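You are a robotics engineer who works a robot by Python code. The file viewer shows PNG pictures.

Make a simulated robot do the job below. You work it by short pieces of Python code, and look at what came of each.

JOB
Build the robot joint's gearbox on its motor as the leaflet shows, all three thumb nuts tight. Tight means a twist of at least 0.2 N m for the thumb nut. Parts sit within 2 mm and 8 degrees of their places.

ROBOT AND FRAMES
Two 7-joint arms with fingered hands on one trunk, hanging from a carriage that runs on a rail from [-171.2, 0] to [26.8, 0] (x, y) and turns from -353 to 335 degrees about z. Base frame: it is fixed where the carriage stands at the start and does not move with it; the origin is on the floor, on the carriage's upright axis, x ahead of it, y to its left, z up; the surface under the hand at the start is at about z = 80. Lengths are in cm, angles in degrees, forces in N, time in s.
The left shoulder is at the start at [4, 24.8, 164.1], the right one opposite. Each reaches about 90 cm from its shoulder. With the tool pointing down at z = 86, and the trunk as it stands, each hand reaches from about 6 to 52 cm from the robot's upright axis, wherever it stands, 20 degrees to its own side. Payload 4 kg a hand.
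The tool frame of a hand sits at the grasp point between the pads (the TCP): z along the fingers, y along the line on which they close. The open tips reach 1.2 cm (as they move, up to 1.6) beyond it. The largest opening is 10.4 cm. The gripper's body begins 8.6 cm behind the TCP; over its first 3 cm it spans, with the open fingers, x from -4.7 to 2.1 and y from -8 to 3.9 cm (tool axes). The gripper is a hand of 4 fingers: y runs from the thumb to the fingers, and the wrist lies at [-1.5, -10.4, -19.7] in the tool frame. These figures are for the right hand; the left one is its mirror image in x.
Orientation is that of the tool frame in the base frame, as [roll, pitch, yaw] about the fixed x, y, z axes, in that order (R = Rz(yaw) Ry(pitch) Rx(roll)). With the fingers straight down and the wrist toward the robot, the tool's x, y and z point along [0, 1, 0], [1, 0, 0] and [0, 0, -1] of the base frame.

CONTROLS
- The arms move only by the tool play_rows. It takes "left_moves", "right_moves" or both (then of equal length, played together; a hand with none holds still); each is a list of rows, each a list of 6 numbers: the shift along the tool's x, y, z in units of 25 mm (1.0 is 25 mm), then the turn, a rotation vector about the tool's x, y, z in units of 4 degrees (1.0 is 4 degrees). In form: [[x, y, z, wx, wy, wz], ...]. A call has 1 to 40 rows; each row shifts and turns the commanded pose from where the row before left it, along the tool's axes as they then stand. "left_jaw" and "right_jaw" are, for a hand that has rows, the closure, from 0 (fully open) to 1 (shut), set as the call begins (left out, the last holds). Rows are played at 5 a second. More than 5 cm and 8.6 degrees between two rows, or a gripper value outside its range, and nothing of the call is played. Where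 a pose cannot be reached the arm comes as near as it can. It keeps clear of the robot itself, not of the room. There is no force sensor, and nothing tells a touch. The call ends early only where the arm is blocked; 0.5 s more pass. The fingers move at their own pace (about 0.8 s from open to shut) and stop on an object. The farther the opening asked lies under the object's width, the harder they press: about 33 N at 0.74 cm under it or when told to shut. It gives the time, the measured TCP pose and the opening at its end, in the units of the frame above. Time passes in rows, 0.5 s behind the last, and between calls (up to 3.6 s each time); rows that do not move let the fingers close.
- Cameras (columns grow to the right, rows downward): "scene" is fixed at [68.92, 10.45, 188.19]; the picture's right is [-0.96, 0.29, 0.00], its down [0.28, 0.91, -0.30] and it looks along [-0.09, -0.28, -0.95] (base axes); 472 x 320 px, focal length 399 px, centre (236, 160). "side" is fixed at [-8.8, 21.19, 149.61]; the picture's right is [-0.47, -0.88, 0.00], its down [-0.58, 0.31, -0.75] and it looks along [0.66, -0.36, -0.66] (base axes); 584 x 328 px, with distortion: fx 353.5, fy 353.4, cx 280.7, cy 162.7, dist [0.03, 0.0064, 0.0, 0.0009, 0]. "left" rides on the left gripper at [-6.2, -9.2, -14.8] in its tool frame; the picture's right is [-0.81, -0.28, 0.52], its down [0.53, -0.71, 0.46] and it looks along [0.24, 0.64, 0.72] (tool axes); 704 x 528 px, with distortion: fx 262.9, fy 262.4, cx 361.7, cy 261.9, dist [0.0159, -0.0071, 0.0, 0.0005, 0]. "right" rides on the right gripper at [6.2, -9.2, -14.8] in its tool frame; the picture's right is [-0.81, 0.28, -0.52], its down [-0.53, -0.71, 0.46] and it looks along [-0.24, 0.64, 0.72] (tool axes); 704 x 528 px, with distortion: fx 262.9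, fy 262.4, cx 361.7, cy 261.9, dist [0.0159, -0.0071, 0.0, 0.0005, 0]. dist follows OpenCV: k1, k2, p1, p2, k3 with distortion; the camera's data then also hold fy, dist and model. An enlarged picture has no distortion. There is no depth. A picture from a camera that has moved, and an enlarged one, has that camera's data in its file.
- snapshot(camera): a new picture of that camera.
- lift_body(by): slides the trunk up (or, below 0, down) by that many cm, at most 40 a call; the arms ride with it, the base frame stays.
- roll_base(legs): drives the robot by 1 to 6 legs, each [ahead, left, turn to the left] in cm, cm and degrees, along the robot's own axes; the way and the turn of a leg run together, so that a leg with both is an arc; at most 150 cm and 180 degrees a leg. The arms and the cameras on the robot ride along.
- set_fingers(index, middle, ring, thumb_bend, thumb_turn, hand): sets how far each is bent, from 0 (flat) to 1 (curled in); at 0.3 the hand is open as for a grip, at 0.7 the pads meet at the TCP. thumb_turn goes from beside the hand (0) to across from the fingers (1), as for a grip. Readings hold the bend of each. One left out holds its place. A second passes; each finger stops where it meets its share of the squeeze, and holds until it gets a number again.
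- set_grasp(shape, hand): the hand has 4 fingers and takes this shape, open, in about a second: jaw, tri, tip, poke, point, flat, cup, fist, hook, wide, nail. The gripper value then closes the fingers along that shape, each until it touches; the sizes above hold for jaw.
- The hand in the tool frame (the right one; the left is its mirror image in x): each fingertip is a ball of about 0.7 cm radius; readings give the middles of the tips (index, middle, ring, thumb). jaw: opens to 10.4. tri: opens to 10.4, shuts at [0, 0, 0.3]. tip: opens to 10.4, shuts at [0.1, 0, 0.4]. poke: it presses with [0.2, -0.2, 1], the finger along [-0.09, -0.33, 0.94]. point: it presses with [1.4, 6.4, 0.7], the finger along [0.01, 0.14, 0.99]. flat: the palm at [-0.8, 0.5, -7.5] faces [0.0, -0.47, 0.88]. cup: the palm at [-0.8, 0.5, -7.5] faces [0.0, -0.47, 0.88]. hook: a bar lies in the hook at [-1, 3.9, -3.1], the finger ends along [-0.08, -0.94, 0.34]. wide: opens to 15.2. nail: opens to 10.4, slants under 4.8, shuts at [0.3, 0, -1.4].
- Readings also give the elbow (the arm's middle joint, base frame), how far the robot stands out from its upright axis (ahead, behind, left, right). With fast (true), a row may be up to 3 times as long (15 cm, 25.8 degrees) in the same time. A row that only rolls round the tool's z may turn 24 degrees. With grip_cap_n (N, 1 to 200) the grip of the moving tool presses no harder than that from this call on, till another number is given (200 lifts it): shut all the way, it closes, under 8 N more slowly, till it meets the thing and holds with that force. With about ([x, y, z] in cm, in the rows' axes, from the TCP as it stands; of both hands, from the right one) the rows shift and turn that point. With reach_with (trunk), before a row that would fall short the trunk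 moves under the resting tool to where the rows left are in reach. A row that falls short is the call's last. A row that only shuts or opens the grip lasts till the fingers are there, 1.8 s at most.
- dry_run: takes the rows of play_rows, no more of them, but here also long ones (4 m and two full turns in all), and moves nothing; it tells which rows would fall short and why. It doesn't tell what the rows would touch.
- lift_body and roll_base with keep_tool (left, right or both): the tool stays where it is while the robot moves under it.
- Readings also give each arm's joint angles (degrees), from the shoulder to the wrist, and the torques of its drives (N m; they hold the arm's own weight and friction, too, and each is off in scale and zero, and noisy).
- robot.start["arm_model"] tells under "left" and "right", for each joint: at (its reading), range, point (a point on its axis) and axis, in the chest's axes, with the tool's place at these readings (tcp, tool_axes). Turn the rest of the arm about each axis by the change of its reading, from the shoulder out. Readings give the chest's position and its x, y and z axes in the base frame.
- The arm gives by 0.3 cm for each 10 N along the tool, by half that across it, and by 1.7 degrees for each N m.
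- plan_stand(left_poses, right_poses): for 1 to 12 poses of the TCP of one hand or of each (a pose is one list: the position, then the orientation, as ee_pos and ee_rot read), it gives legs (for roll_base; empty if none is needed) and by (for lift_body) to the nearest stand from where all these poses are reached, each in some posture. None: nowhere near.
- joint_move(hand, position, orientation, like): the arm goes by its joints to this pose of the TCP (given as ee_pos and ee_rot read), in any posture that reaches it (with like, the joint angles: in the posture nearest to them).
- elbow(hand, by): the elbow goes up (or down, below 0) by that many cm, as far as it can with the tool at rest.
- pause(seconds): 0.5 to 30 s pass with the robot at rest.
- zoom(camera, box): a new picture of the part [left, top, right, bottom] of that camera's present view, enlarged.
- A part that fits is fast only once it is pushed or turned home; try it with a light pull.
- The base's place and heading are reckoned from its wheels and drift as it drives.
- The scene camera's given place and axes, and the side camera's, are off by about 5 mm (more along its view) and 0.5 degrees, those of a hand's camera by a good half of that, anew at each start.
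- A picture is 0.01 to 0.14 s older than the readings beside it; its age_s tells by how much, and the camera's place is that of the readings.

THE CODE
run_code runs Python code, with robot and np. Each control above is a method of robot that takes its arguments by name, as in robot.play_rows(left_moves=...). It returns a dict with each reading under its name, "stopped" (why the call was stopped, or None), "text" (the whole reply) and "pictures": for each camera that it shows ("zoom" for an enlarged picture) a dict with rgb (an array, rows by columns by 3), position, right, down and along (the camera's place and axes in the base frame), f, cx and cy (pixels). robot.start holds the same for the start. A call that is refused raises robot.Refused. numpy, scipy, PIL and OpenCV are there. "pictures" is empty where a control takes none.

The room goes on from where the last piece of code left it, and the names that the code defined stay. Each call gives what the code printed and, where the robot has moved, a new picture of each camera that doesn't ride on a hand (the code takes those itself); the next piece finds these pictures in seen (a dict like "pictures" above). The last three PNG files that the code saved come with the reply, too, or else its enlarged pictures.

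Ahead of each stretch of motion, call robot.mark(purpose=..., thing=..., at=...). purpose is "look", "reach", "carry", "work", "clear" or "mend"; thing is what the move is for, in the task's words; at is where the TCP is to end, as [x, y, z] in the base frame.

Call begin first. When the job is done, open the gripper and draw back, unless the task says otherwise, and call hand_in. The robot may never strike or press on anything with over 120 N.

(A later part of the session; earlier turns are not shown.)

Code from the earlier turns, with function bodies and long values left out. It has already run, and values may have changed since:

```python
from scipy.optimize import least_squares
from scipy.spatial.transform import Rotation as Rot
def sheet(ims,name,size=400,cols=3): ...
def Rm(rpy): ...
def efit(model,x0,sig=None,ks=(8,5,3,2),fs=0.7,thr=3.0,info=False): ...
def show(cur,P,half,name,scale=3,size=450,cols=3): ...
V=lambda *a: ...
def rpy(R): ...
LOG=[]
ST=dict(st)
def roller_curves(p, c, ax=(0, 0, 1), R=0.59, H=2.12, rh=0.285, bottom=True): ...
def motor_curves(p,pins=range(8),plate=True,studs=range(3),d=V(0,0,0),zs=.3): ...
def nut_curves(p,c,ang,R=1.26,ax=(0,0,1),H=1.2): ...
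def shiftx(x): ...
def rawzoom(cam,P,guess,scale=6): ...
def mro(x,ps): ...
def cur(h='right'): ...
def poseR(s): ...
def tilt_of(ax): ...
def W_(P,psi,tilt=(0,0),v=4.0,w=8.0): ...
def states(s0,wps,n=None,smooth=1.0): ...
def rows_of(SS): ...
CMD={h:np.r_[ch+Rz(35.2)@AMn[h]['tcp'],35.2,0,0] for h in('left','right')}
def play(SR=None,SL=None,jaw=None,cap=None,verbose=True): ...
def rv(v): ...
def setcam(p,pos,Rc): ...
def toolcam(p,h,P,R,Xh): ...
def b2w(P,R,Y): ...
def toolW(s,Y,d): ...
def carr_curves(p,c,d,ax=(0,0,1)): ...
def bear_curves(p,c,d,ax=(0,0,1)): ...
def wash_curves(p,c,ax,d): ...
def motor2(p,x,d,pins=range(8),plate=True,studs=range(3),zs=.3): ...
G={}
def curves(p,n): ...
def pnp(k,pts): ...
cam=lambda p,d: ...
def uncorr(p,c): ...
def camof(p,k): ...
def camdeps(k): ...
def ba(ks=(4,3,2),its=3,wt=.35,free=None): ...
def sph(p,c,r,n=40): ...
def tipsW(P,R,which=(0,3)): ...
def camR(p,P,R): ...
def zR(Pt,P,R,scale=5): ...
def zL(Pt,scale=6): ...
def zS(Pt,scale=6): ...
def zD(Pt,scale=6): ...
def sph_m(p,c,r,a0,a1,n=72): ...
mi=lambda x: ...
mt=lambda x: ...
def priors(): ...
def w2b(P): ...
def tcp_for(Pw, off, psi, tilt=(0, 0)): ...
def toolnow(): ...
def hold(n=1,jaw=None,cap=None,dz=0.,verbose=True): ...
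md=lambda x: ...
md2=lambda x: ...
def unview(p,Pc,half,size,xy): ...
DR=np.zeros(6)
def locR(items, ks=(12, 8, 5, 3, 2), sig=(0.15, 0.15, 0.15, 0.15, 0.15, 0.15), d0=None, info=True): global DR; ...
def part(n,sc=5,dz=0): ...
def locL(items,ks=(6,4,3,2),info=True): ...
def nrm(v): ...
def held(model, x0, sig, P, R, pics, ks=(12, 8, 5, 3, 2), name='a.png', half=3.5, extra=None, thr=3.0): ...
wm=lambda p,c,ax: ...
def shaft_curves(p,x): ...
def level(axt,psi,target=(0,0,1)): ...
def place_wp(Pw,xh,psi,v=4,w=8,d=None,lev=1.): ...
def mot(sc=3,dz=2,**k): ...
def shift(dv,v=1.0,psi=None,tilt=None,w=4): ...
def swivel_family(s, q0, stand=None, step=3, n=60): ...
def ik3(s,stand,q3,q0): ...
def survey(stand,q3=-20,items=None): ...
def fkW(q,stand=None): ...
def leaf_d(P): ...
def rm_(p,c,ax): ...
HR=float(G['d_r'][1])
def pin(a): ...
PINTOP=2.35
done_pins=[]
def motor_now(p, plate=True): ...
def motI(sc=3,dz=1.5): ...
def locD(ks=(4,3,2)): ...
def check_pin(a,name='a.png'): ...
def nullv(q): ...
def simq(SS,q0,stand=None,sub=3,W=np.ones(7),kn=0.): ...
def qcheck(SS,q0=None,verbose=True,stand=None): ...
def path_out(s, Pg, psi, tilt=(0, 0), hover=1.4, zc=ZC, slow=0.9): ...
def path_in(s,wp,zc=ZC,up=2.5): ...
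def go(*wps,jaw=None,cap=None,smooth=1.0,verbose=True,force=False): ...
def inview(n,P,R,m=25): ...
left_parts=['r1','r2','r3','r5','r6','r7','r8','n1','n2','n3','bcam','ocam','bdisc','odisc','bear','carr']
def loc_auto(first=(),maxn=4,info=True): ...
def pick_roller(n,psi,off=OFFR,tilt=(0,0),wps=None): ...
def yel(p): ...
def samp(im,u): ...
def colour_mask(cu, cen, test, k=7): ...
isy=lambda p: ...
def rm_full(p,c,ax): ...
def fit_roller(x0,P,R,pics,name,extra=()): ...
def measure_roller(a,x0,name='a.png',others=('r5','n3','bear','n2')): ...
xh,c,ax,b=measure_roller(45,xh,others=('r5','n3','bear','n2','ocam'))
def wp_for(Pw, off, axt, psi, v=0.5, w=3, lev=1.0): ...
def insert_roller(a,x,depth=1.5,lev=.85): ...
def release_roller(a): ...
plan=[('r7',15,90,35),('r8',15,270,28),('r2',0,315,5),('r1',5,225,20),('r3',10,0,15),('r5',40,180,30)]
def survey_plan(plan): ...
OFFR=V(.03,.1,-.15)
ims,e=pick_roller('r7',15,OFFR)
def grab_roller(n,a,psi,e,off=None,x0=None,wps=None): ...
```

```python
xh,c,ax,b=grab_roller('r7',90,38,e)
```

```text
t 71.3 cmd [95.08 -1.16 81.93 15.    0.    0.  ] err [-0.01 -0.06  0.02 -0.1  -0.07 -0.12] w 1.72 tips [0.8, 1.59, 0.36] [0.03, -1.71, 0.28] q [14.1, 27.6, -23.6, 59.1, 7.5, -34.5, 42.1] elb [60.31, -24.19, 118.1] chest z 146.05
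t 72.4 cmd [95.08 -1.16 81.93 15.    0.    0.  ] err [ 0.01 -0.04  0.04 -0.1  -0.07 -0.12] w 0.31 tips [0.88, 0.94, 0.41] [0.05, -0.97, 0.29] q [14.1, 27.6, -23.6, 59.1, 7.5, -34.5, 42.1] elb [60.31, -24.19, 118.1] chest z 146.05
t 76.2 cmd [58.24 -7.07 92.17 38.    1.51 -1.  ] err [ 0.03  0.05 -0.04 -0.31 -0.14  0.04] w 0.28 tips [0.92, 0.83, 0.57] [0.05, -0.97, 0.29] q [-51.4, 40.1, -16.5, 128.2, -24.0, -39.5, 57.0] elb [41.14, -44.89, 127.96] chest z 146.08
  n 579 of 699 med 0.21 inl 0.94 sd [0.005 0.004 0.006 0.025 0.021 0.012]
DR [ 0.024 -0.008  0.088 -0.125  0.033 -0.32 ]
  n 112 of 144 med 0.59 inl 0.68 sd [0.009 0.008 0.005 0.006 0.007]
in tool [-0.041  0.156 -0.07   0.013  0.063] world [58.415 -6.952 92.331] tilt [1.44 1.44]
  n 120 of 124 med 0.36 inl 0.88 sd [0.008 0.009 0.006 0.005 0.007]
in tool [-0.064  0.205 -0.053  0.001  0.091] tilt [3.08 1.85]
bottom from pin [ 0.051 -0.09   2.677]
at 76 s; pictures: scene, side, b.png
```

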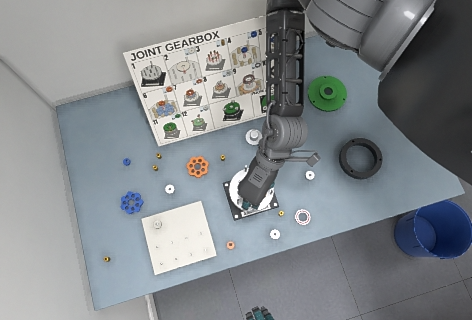

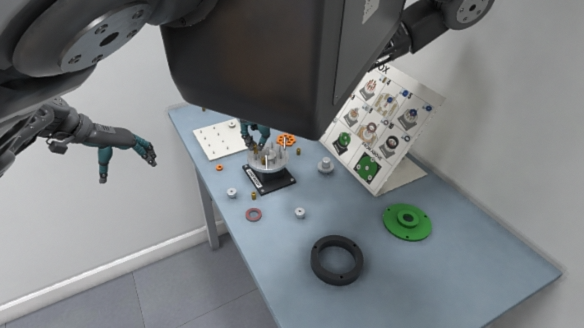

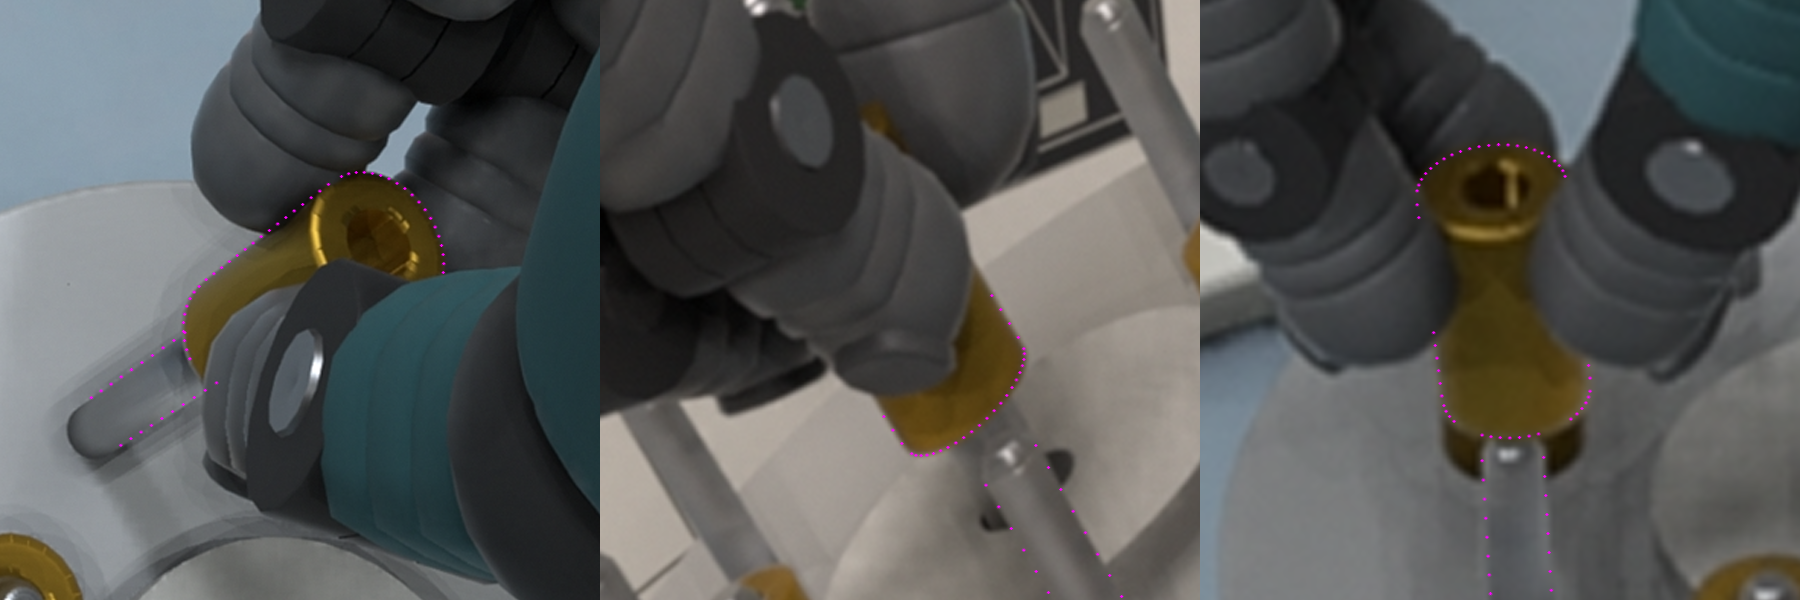

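```python
def finish_roller(a,x):
    ims=insert_roller(a,x)
    P,R=toolW(CMD['right'],G['Y'],DR); c_=P+R@V(0,.1,.8)
    x2,c,ax=fit_roller(x,P,R,[zR(c_,P,R,6),zL(c_),zD(c_)],None); b=c-ax*HR-pin(a); print('inserted: bottom',np.round(b,2))
    if b[2]>1.8 or np.linalg.norm(b[:2])>.14 or np.abs(x2[:3]-x[:3]).max()>.2:
        sheet(ims,'a.png',450,3); raise RuntimeError('not on the pin')
    ims+=release_roller(a)
    ps=[zR(pin(a)+[0,0,1.5],P,R,4),zL(pin(a)+[0,0,1.5]),zD(pin(a)+[0,0,1.5])]
    z=efit(lambda z:sum([roller_curves(p,pin(a)+z+[0,0,HR],R=.594,H=HR) for p in ps],[]),np.zeros(3),[.1,.1,.3],ks=(6,4,3),info=True); print('seat',np.round(z,2))
    return ims
def bias(P): return V(-.04+.0065*(P[0]-58),-.03,.05)
def pick_roller(n,psi,off=None,tilt=(0,0),wps=None):
    off=OFFR if off is None else off
    Pg=tcp_for(G[n],off,psi,tilt)-bias(G[n])
    robot.mark(purpose='reach',thing='roller',at=list(Pg))
    go(*((wps or path_out(CMD['right'],Pg,psi,tilt,hover=2.2))+[W_(Pg,psi,tilt,v=1.1)]))
    P,R=loc_auto([n]); e=R.T@(G[n]-P)-off; print('roller off by',np.round(e,2))
    tp=tipsW(P,R,(0,1,3)); p=zR(G[n],P,R,4)
    return show(curves(p,n)+[sph(p,t,.66,16) for t in tp],G[n],3,None,size=450),R@e
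ims=finish_roller(90,xh)
i2,e=pick_roller('r8',20); sheet(ims+i2,'a.png',450,3)
```

```text
t 77.5 cmd [58.1  -7.04 90.98 38.    3.1  -3.61] err [ 0.01  0.04 -0.06  0.29 -0.07  0.27] w 0.28 tips [0.93, 0.79, 0.31] [0.05, -0.97, 0.29] q [-52.3, 36.5, -16.0, 125.1, -30.2, -34.3, 58.7] elb [39.12, -44.21, 127.35] chest z 146.08
  n 125 of 133 med 0.36 inl 0.93 sd [0.008 0.008 0.006 0.005 0.007]
in tool [-0.058  0.207 -0.063  0.022  0.1  ] tilt [0.12 1.54]
inserted: bottom [ 0.01 -0.04  1.51]
t 78.6 cmd [58.1  -7.04 90.98 38.    3.1  -3.61] err [-0.04  0.03 -0.05  0.29 -0.07  0.27] w 1.71 tips [0.9, 1.58, 0.39] [-0.01, -1.64, 0.39] q [-52.4, 36.4, -16.0, 125.1, -30.2, -34.3, 58.7] elb [39.0, -44.21, 127.44] chest z 146.08
  n 117 of 144 med 0.5 inl 0.78 sd [0.005 0.007 0.007]
seat [-0.02 -0.01 -0.02]
t 82.6 cmd [99.43 -5.22 81.93 20.    0.    0.  ] err [-0.14  0.    0.21 -0.1  -0.07  0.19] w 1.75 tips [0.9, 1.58, 0.39] [-0.01, -1.64, 0.39] q [21.2, 32.7, -30.3, 47.7, 28.0, -25.7, 25.1] elb [64.0, -24.01, 120.94] chest z 146.24
  n 44 of 48 med 0.17 inl 0.95 sd [0.032 0.008 0.043 0.134 0.146 0.15 ]
DR [ 0.038 -0.003  0.043 -0.014  0.018 -0.   ]
roller off by [-0.09  0.17 -0.01]
at 83 s; pictures: scene, side, a.png
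```

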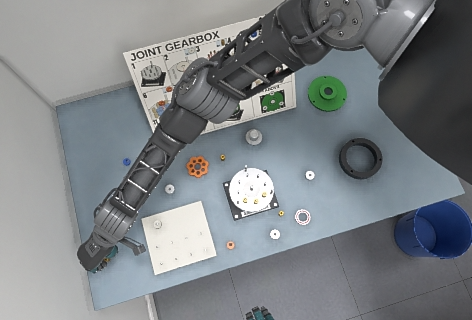

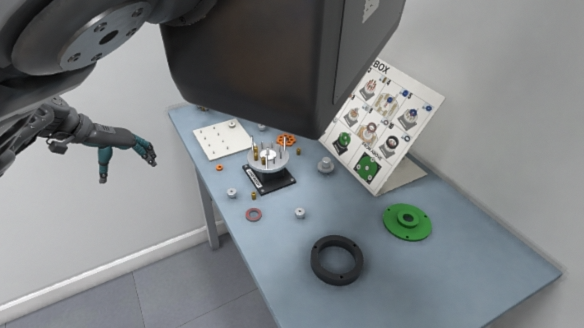

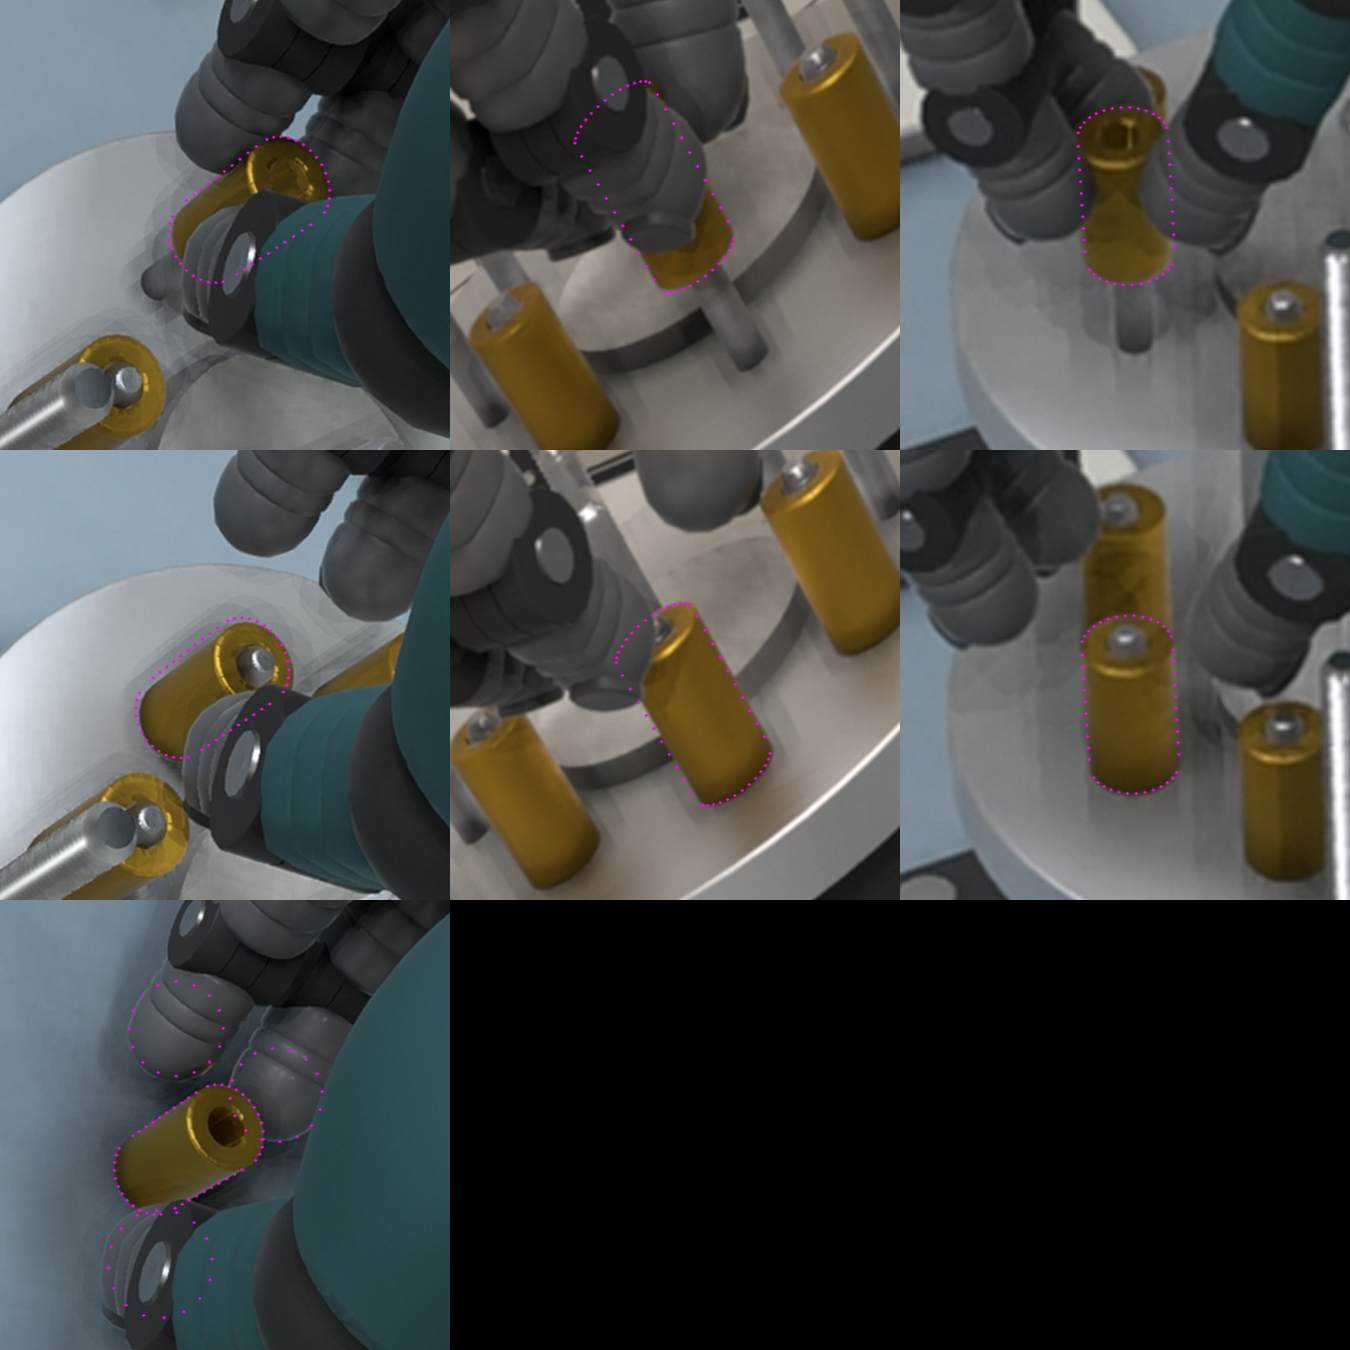

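```python
xh,c,ax,b=grab_roller('r8',270,32,e*0,x0=np.r_[-.03,.17,-.1,.01,.05])
```

```text
t 83.7 cmd [99.43 -5.22 81.93 20.    0.    0.  ] err [-0.17 -0.03  0.19 -0.2  -0.1   0.28] w 0.55 tips [0.89, 0.78, 0.48] [0.01, -0.95, 0.18] q [21.1, 32.7, -30.3, 47.8, 27.9, -25.7, 25.1] elb [63.76, -23.8, 120.67] chest z 146.24
t 87.8 cmd [ 58.16 -14.25  92.16  32.     2.    -2.12] err [-0.05  0.   -0.01 -0.11 -0.29  0.13] w 0.31 tips [0.93, 0.74, 0.33] [0.0, -1.02, 0.3] q [-63.8, 48.7, -10.6, 127.9, -38.5, -36.3, 82.1] elb [43.01, -48.05, 133.79] chest z 146.04
  n 690 of 736 med 0.23 inl 0.95 sd [0.005 0.003 0.008 0.021 0.017 0.012]
DR [-0.027 -0.001  0.01  -0.262  0.104 -0.085]
  n 107 of 144 med 0.87 inl 0.58 sd [0.011 0.013 0.007 0.007 0.01 ]
in tool [0.    0.195 0.03  0.077 0.108] world [ 58.303 -14.086  92.153] tilt [0.89 5.24]
  n 116 of 118 med 0.4 inl 0.88 sd [0.009 0.01  0.007 0.006 0.008]
in tool [-0.104  0.142  0.063  0.028  0.085] tilt [1.26 2.22]
bottom from pin [-0.032 -0.155  2.476]
at 88 s; pictures: scene, side, b.png
```

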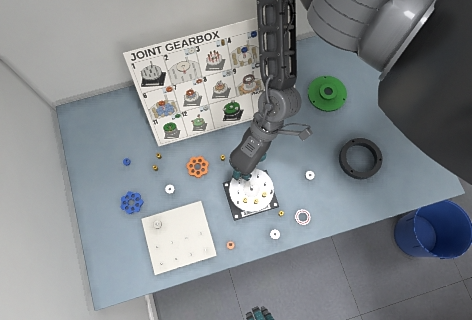

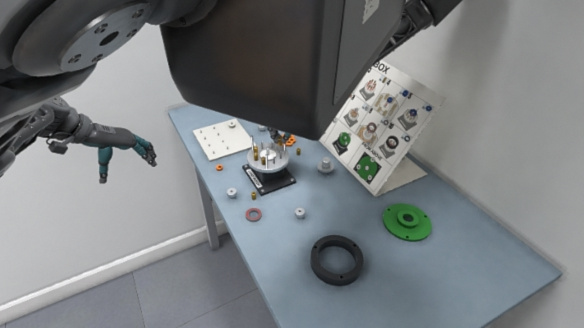

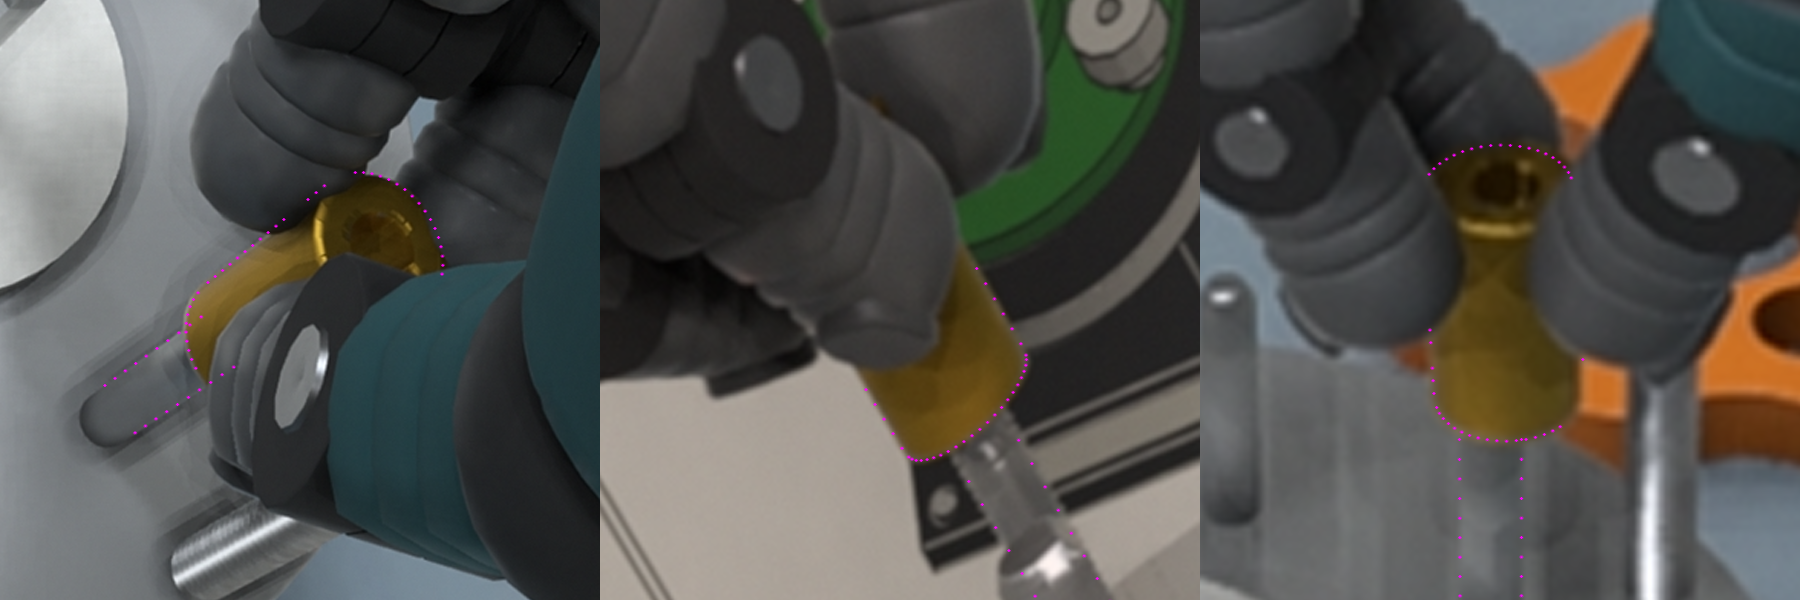

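```python
ims=finish_roller(270,xh)
def bias(P): return V(.03,-.03,.08)
OFFR=V(-.02,.13,-.2)
i2,e=pick_roller('r2',5); sheet(ims+i2,'a.png',450,3)
```

```text
t 89.1 cmd [ 58.15 -14.17  91.19  32.     3.89  -3.2 ] err [-0.01  0.03  0.09 -0.07 -0.05  0.06] w 0.31 tips [0.93, 0.74, 0.33] [0.0, -1.02, 0.3] q [-63.6, 45.8, -10.5, 125.1, -44.1, -32.3, 85.6] elb [41.56, -47.82, 133.05] chest z 146.08
  n 115 of 122 med 0.42 inl 0.86 sd [0.011 0.01  0.008 0.007 0.008]
in tool [-0.075  0.061 -0.043  0.041  0.054] tilt [-1.7 -0. ]
inserted: bottom [-0.02 -0.01  1.6 ]
t 90.2 cmd [ 58.15 -14.17  91.19  32.     3.89  -3.2 ] err [ 0.01  0.03  0.12 -0.07 -0.05  0.06] w 1.71 tips [0.87, 1.64, 0.37] [0.01, -1.79, 0.33] q [-63.6, 45.8, -10.5, 125.2, -44.1, -32.3, 85.6] elb [41.56, -47.82, 133.05] chest z 146.08
  n 136 of 143 med 0.77 inl 0.68 sd [0.006 0.005 0.01 ]
seat [-0.06 -0.02 -0.08]
t 93.3 cmd [ 81.45 -25.62  81.84   5.     0.     0.  ] err [-0.05  0.14  0.03  0.2   0.01 -0.1 ] w 1.72 tips [0.87, 1.64, 0.37] [0.01, -1.79, 0.33] q [-31.6, 51.5, -12.4, 87.8, -7.6, -27.2, 83.2] elb [51.66, -43.2, 126.89] chest z 146.06
  n 495 of 694 med 0.23 inl 0.91 sd [0.001 0.002 0.005 0.048 0.024 0.006]
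DR [-0.035 -0.01   0.078 -0.034 -0.18   0.169]
roller off by [-0.03  0.06 -0.  ]
at 93 s; pictures: scene, side, a.png
```

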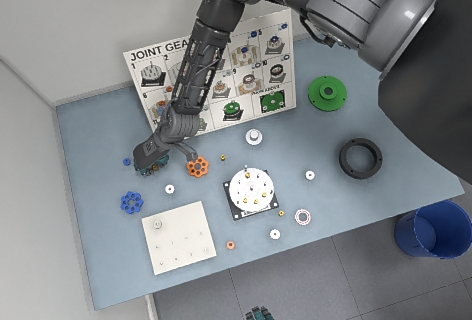

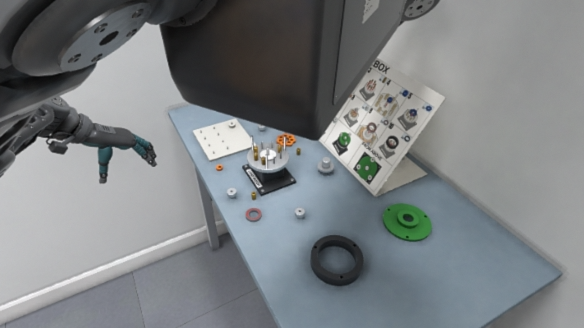

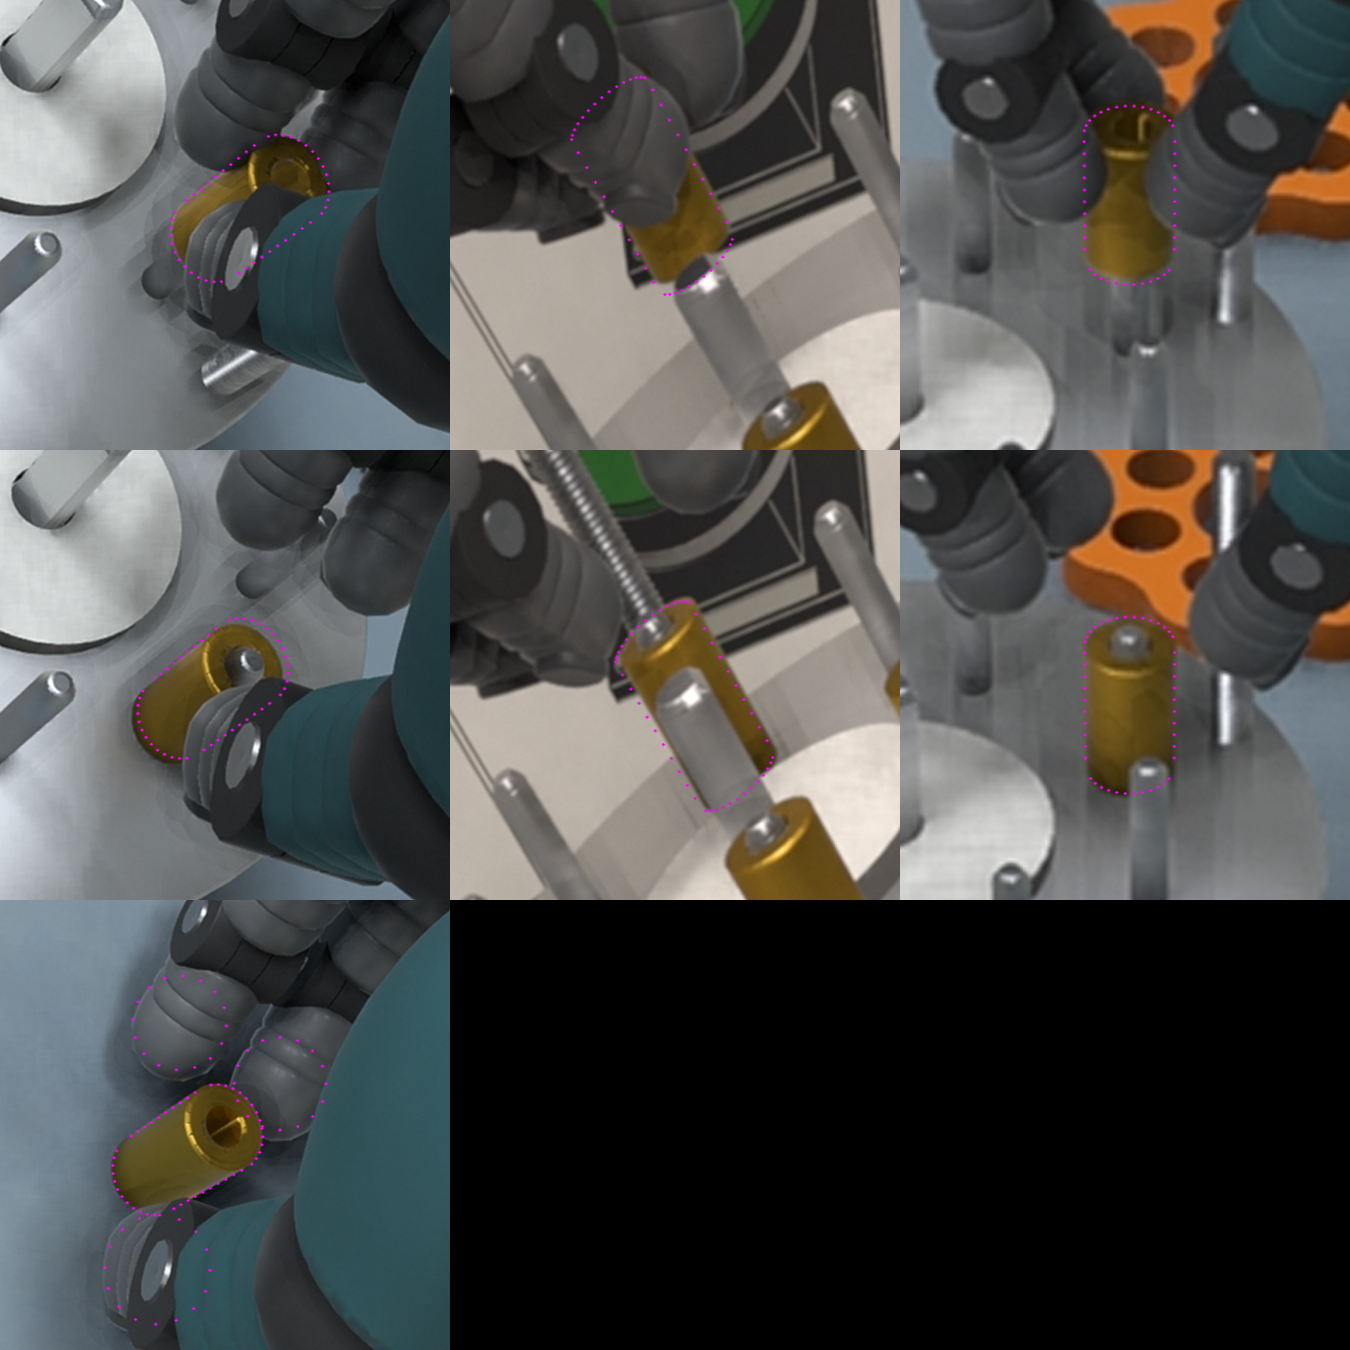

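```python
X0R=np.r_[-.05,.17,-.13,.015,.07]
xh,c,ax,b=grab_roller('r2',225,12,e,x0=X0R)
```

```text
t 94.4 cmd [ 81.45 -25.62  81.84   5.     0.     0.  ] err [-0.05  0.11  0.06  0.2   0.01 -0.1 ] w 0.47 tips [0.95, 0.88, 0.36] [0.01, -1.07, 0.36] q [-31.7, 51.5, -12.4, 87.8, -7.7, -27.3, 83.2] elb [51.66, -43.2, 126.89] chest z 146.05
t 97.9 cmd [ 55.6  -13.12  92.13  12.     1.67  -3.74] err [-0.02 -0.14  0.03 -0.02 -0.16 -0.03] w 0.18 tips [0.95, 0.88, 0.36] [0.01, -1.07, 0.36] q [-60.3, 38.1, -19.2, 128.5, -48.1, -52.4, 93.0] elb [37.78, -45.92, 130.99] chest z 146.21
  n 673 of 766 med 0.27 inl 0.9 sd [0.006 0.004 0.007 0.022 0.02  0.012]
DR [-0.123 -0.125  0.175 -0.179 -0.009 -0.096]
  n 122 of 144 med 0.78 inl 0.61 sd [0.009 0.008 0.006 0.007 0.007]
in tool [-0.075  0.112 -0.155 -0.021  0.026] world [ 55.595 -13.233  92.468] tilt [-2.05 -2.33]
  n 124 of 132 med 0.44 inl 0.87 sd [0.008 0.008 0.006 0.005 0.006]
in tool [-0.113  0.167 -0.126 -0.057  0.073] tilt [ 1.01 -3.79]
bottom from pin [-0.129 -0.049  2.805]
at 98 s; pictures: scene, side, b.png
```

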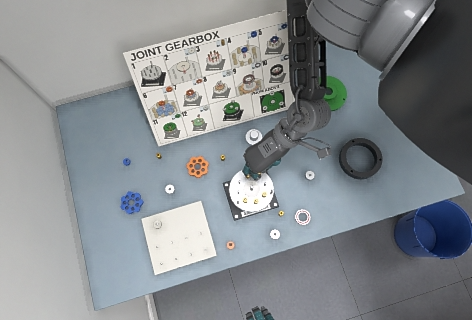

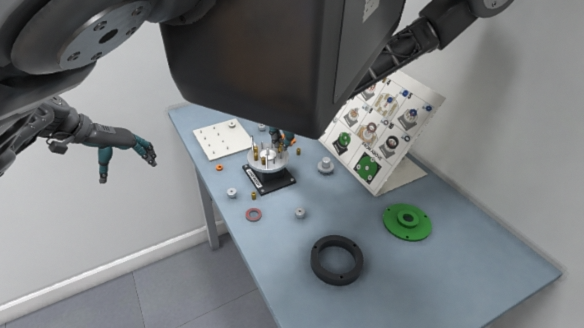

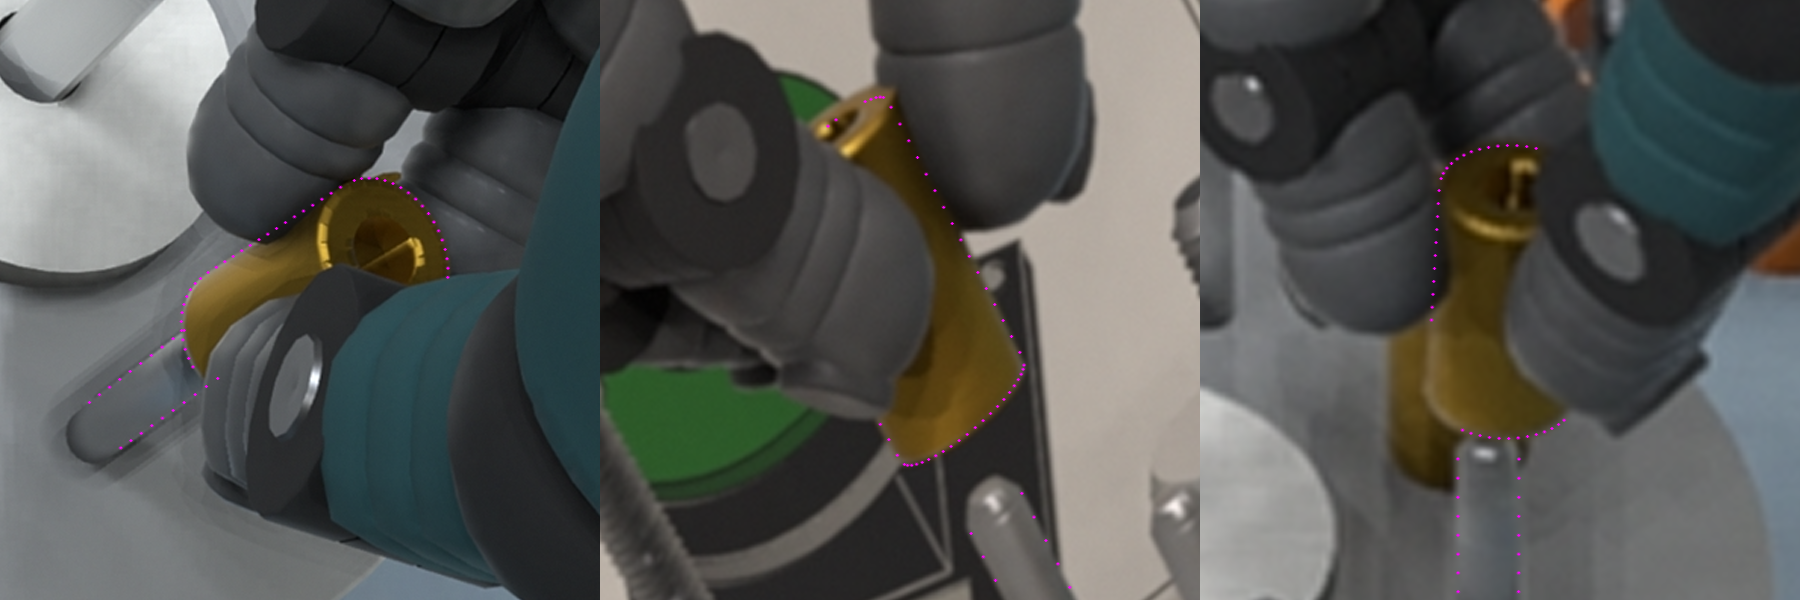

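```python
ims=finish_roller(225,xh)
i2,e=pick_roller('r1',0); sheet(ims+i2,'a.png',450,3)
```

```text
t 99.1 cmd [ 55.7  -12.96  90.82  12.    -1.55  -4.59] err [ 0.    0.17  0.2  -0.01 -0.   -0.13] w 0.21 tips [0.95, 0.88, 0.36] [0.01, -1.07, 0.36] q [-57.0, 35.5, -21.3, 126.1, -48.8, -54.8, 89.7] elb [37.15, -44.57, 129.3] chest z 146.22
  n 25 of 25 med 0.72 inl 0.6 sd [0.012 0.016 0.017 0.013 0.021]
in tool [-0.049  0.226 -0.061  0.015  0.239] tilt [8.38 5.26]
inserted: bottom [-0.25 -0.14  1.47]
Traceback (most recent call last):
  File "code61", line 2, in <module>
    ims=finish_roller(225,xh)
  File "code57", line 7, in finish_roller
    sheet(ims,'a.png',450,3); raise RuntimeError('not on the pin')
                              ^^^^^^^^^^^^^^^^^^^^^^^^^^^^^^^^^^^^
RuntimeError: not on the pin
at 99 s; pictures: scene, side, a.png
```

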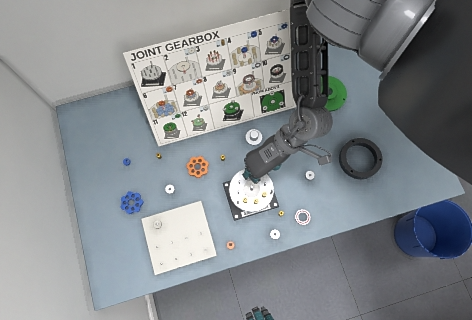

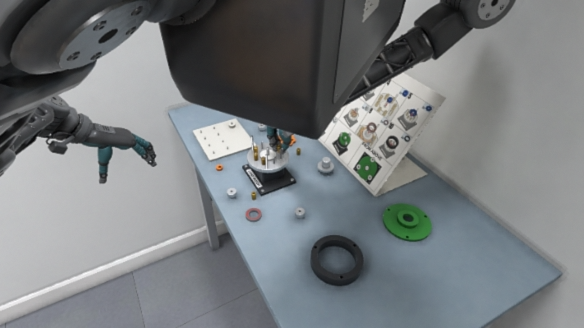

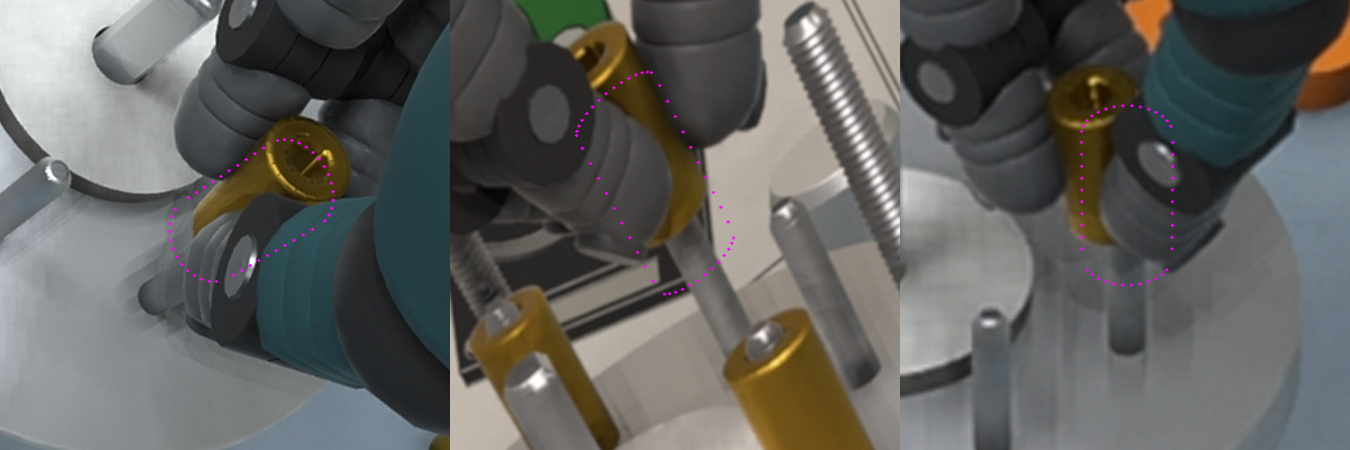

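```python
xh,c,ax,b=measure_roller(225,np.r_[-.1,.25,-.8,0,.1],others=[k for k in('r5','n3','bear','n2','ocam') if k in left_parts])
```

```text
n 399 of 769 med 0.57 inl 0.76 sd [0.01  0.004 0.009 0.037 0.049 0.027]
DR [ 0.057  0.164  0.368 -0.621 -0.279  0.311]
  n 110 of 144 med 2.01 inl 0.37 sd [0.011 0.012 0.008 0.009 0.011]
in tool [-0.065  0.213 -0.834  0.008  0.072] world [ 55.911 -12.717  92.043] tilt [-0.97  3.48]
  n 120 of 137 med 0.6 inl 0.78 sd [0.006 0.008 0.006 0.005 0.01 ]
in tool [ 0.091  0.214 -0.733  0.074  0.154] tilt [2.77 8.06]
bottom from pin [0.033 0.207 2.315]
at 99 s; pictures: a.png
```

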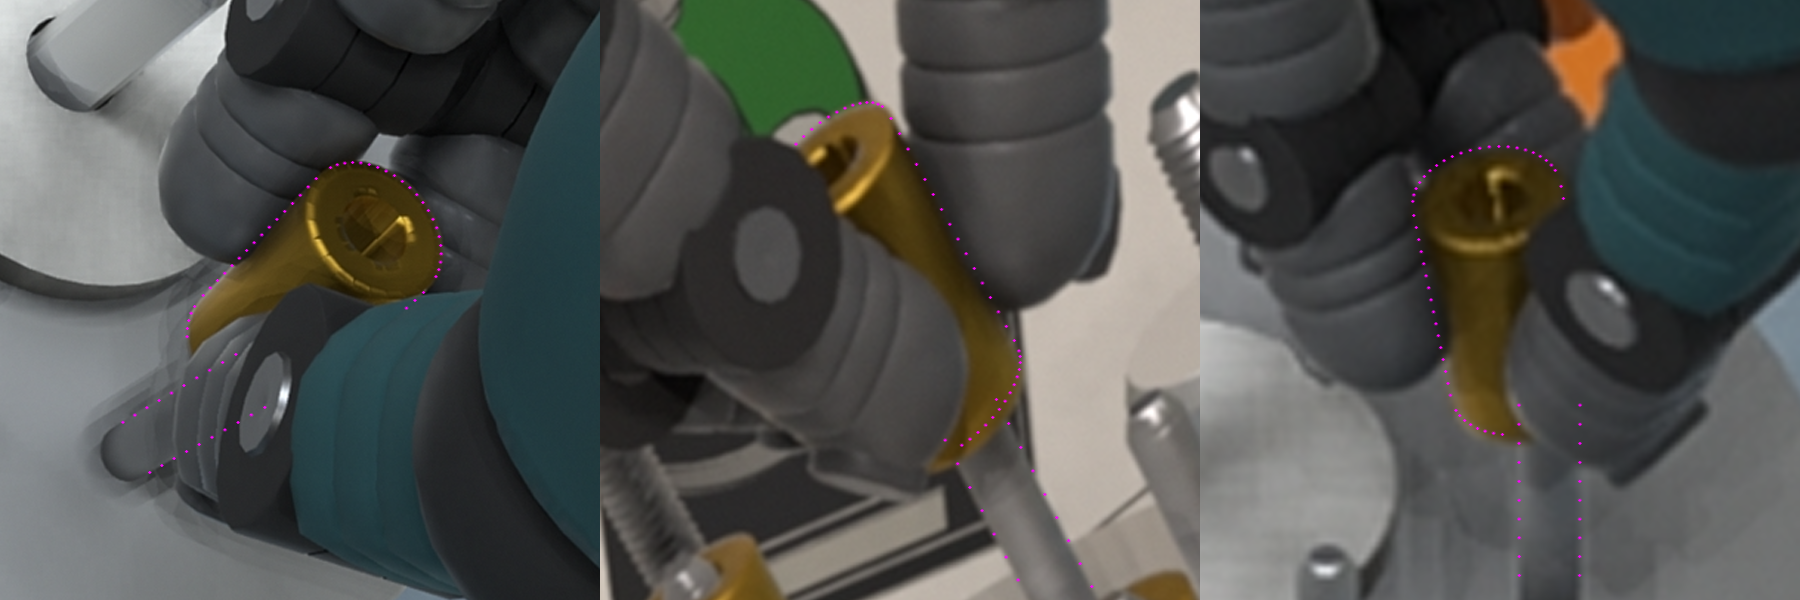

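```python
def err_read():
    s=CMD['right']; P=np.array(ST['right_ee_pos']); R=Rm(ST['right_ee_rot'])
    return np.r_[P-s[:3],Rot.from_matrix(R@poseR(s).T).as_rotvec(degrees=True)]
DRLOG=[]
def locR(items,ks=(16,10,6,3,2),sig=(.12,.12,.12,.12,.12,.12),d0=None,info=True):
    global DR
    s=CMD['right']; d0=err_read()+V(-.04,-.02,.05,0,0,0); P,R=toolW(s,G['Y'],d0)
    zs=[zR(Pt,P,R,sc) for Pt,sc,f in items]
    md=lambda d:sum([f(camR(z,*toolW(s,G['Y'],d))) for z,(Pt,sc,f) in zip(zs,items)],[])
    DR=efit(md,d0,np.array(sig),ks=ks,info=info); locR.last=md(DR); DRLOG.append((len(LOG),DR.copy(),d0))
    if info: print('DR',np.round(DR,3),'from readings',np.round(d0,2))
    return toolW(s,G['Y'],DR)
oth=lambda:[k for k in('r5','n3','bear','n2','ocam') if k in left_parts]
xh,c,ax,b=measure_roller(225,xh,others=oth(),name=None)
robot.mark(purpose='mend',thing='roller',at=list(pin(225)+[0,0,3.3]))
axt=nrm(V(xh[3],xh[4],-1)); bt=xh[:3]-axt*HR
r=go(shift([0,0,.5],v=.6),wp_for(pin(225)+[0,0,PINTOP+1.0],bt,axt,35,lev=.8,v=.8,w=7),wp_for(pin(225)+[0,0,PINTOP+.3],bt,axt,35,lev=.8,v=.5),smooth=.5)
xh,c,ax,b=measure_roller(225,xh,others=oth())
```

```text
n 666 of 767 med 0.27 inl 0.91 sd [0.005 0.003 0.007 0.022 0.02  0.012]
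DR [-0.002  0.139  0.367  0.148 -0.105 -0.01 ] from readings [-0.04  0.15  0.25 -0.   -0.13 -0.  ]
  n 111 of 144 med 0.69 inl 0.64 sd [0.006 0.008 0.007 0.005 0.009]
in tool [ 0.069  0.252 -0.664  0.096  0.151] world [ 55.878 -12.618  91.869] tilt [2.59 8.45]
  n 127 of 140 med 0.48 inl 0.87 sd [0.006 0.007 0.006 0.005 0.008]
in tool [ 0.068  0.254 -0.7    0.072  0.157] tilt [3.21 7.19]
bottom from pin [0.008 0.188 2.283]
t 101.0 cmd [ 55.64 -13.32  91.19  35.     6.33  -4.82] err [-0.13  0.04 -0.09 -0.16 -0.02 -0.04] w 0.2 tips [0.95, 0.88, 0.36] [0.01, -1.07, 0.36] q [-56.1, 58.3, -27.3, 123.7, -58.8, -42.5, 106.3] elb [48.42, -47.63, 133.82] chest z 146.33
  n 649 of 767 med 0.23 inl 0.94 sd [0.005 0.004 0.006 0.021 0.018 0.012]
DR [-0.074 -0.004  0.06   0.005 -0.055 -0.291] from readings [-0.17  0.02 -0.04 -0.01 -0.02 -0.16]
  n 112 of 143 med 1.09 inl 0.54 sd [0.007 0.01  0.007 0.006 0.009]
in tool [ 0.058  0.169 -0.691  0.054  0.138] world [ 55.62  -13.195  91.964] tilt [-0.23  0.69]
  n 101 of 107 med 0.41 inl 0.88 sd [0.007 0.01  0.008 0.005 0.01 ]
in tool [-0.012  0.271 -0.571  0.044  0.136] tilt [0.01 0.13]
bottom from pin [ 0.002 -0.116  2.213]
at 101 s; pictures: scene, side, a.png
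```

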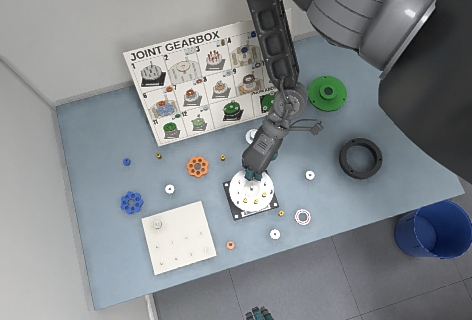

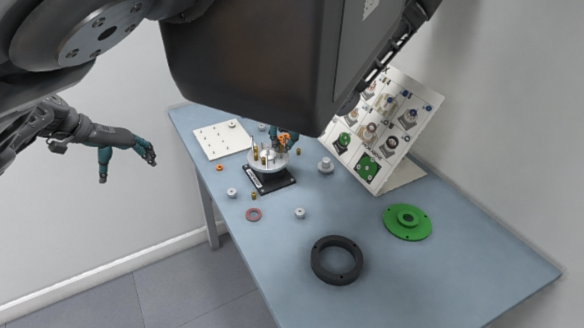

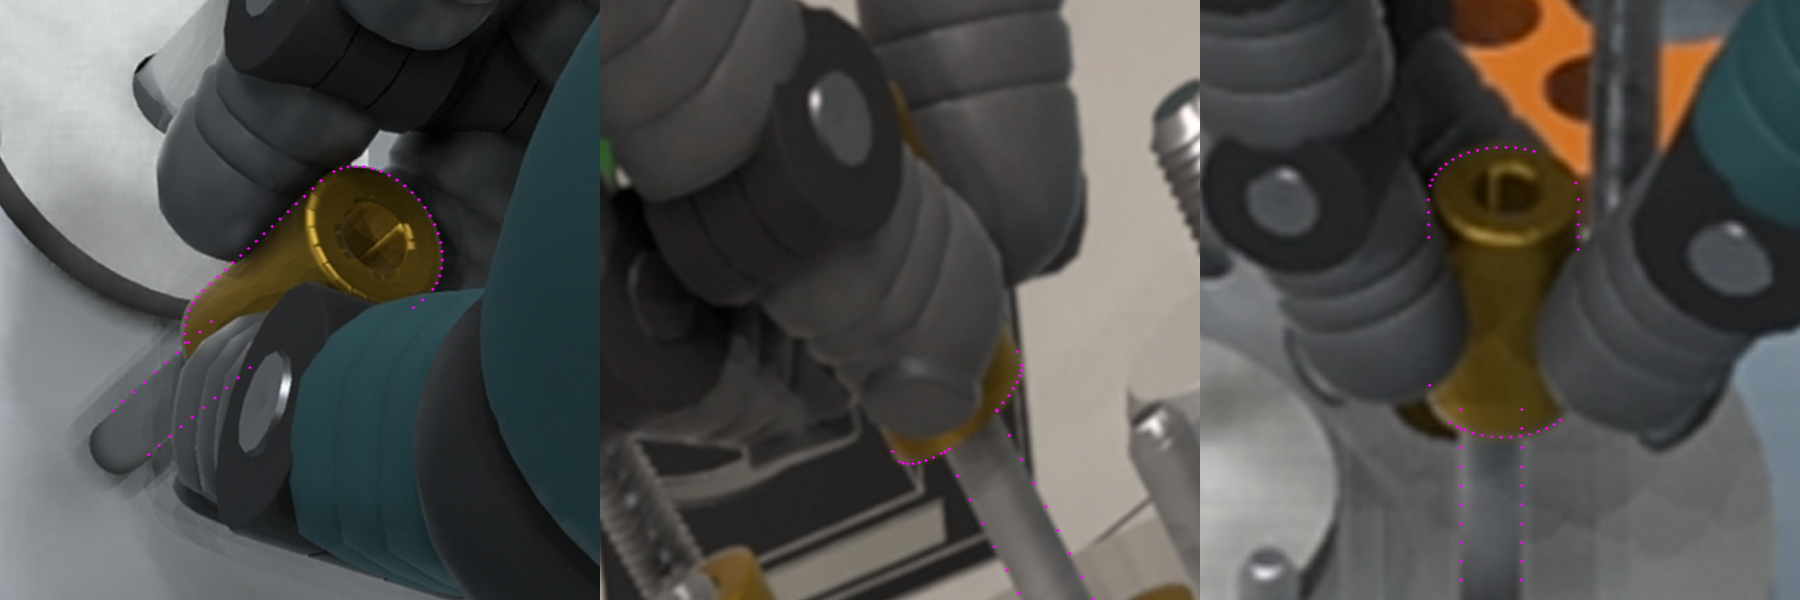

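```python
robot.mark(purpose='carry',thing='roller',at=list(pin(225)+[0,0,2.7]))
r=go(shift([0,.06,-.1],v=.25),shift([0,.08,-.65],v=.3),smooth=.5)
xh2,c,ax,b=measure_roller(225,xh,others=oth())
```

```text
t 102.0 cmd [ 55.64 -13.24  90.54  35.     6.33  -4.82] err [-0.03  0.01 -0.03 -0.24 -0.25 -0.08] w 0.2 tips [0.95, 0.88, 0.36] [0.01, -1.07, 0.36] q [-53.2, 59.7, -30.6, 123.0, -58.7, -44.0, 107.7] elb [49.58, -47.27, 133.48] chest z 145.97
  n 638 of 766 med 0.25 inl 0.93 sd [0.005 0.003 0.006 0.021 0.018 0.012]
DR [-0.062 -0.026  0.049 -0.097 -0.037 -0.303] from readings [-0.07 -0.01  0.02 -0.23 -0.05 -0.26]
  n 114 of 144 med 0.57 inl 0.68 sd [0.007 0.008 0.006 0.005 0.007]
in tool [ 0.013  0.217 -0.598  0.052  0.111] world [ 55.705 -13.136  91.214] tilt [-1.4  -0.17]
  n 115 of 121 med 0.41 inl 0.88 sd [0.007 0.01  0.008 0.005 0.009]
in tool [-0.013  0.255 -0.583  0.029  0.126] tilt [ 0.05 -0.76]
bottom from pin [-0.    -0.036  1.561]
at 102 s; pictures: scene, side, a.png
```

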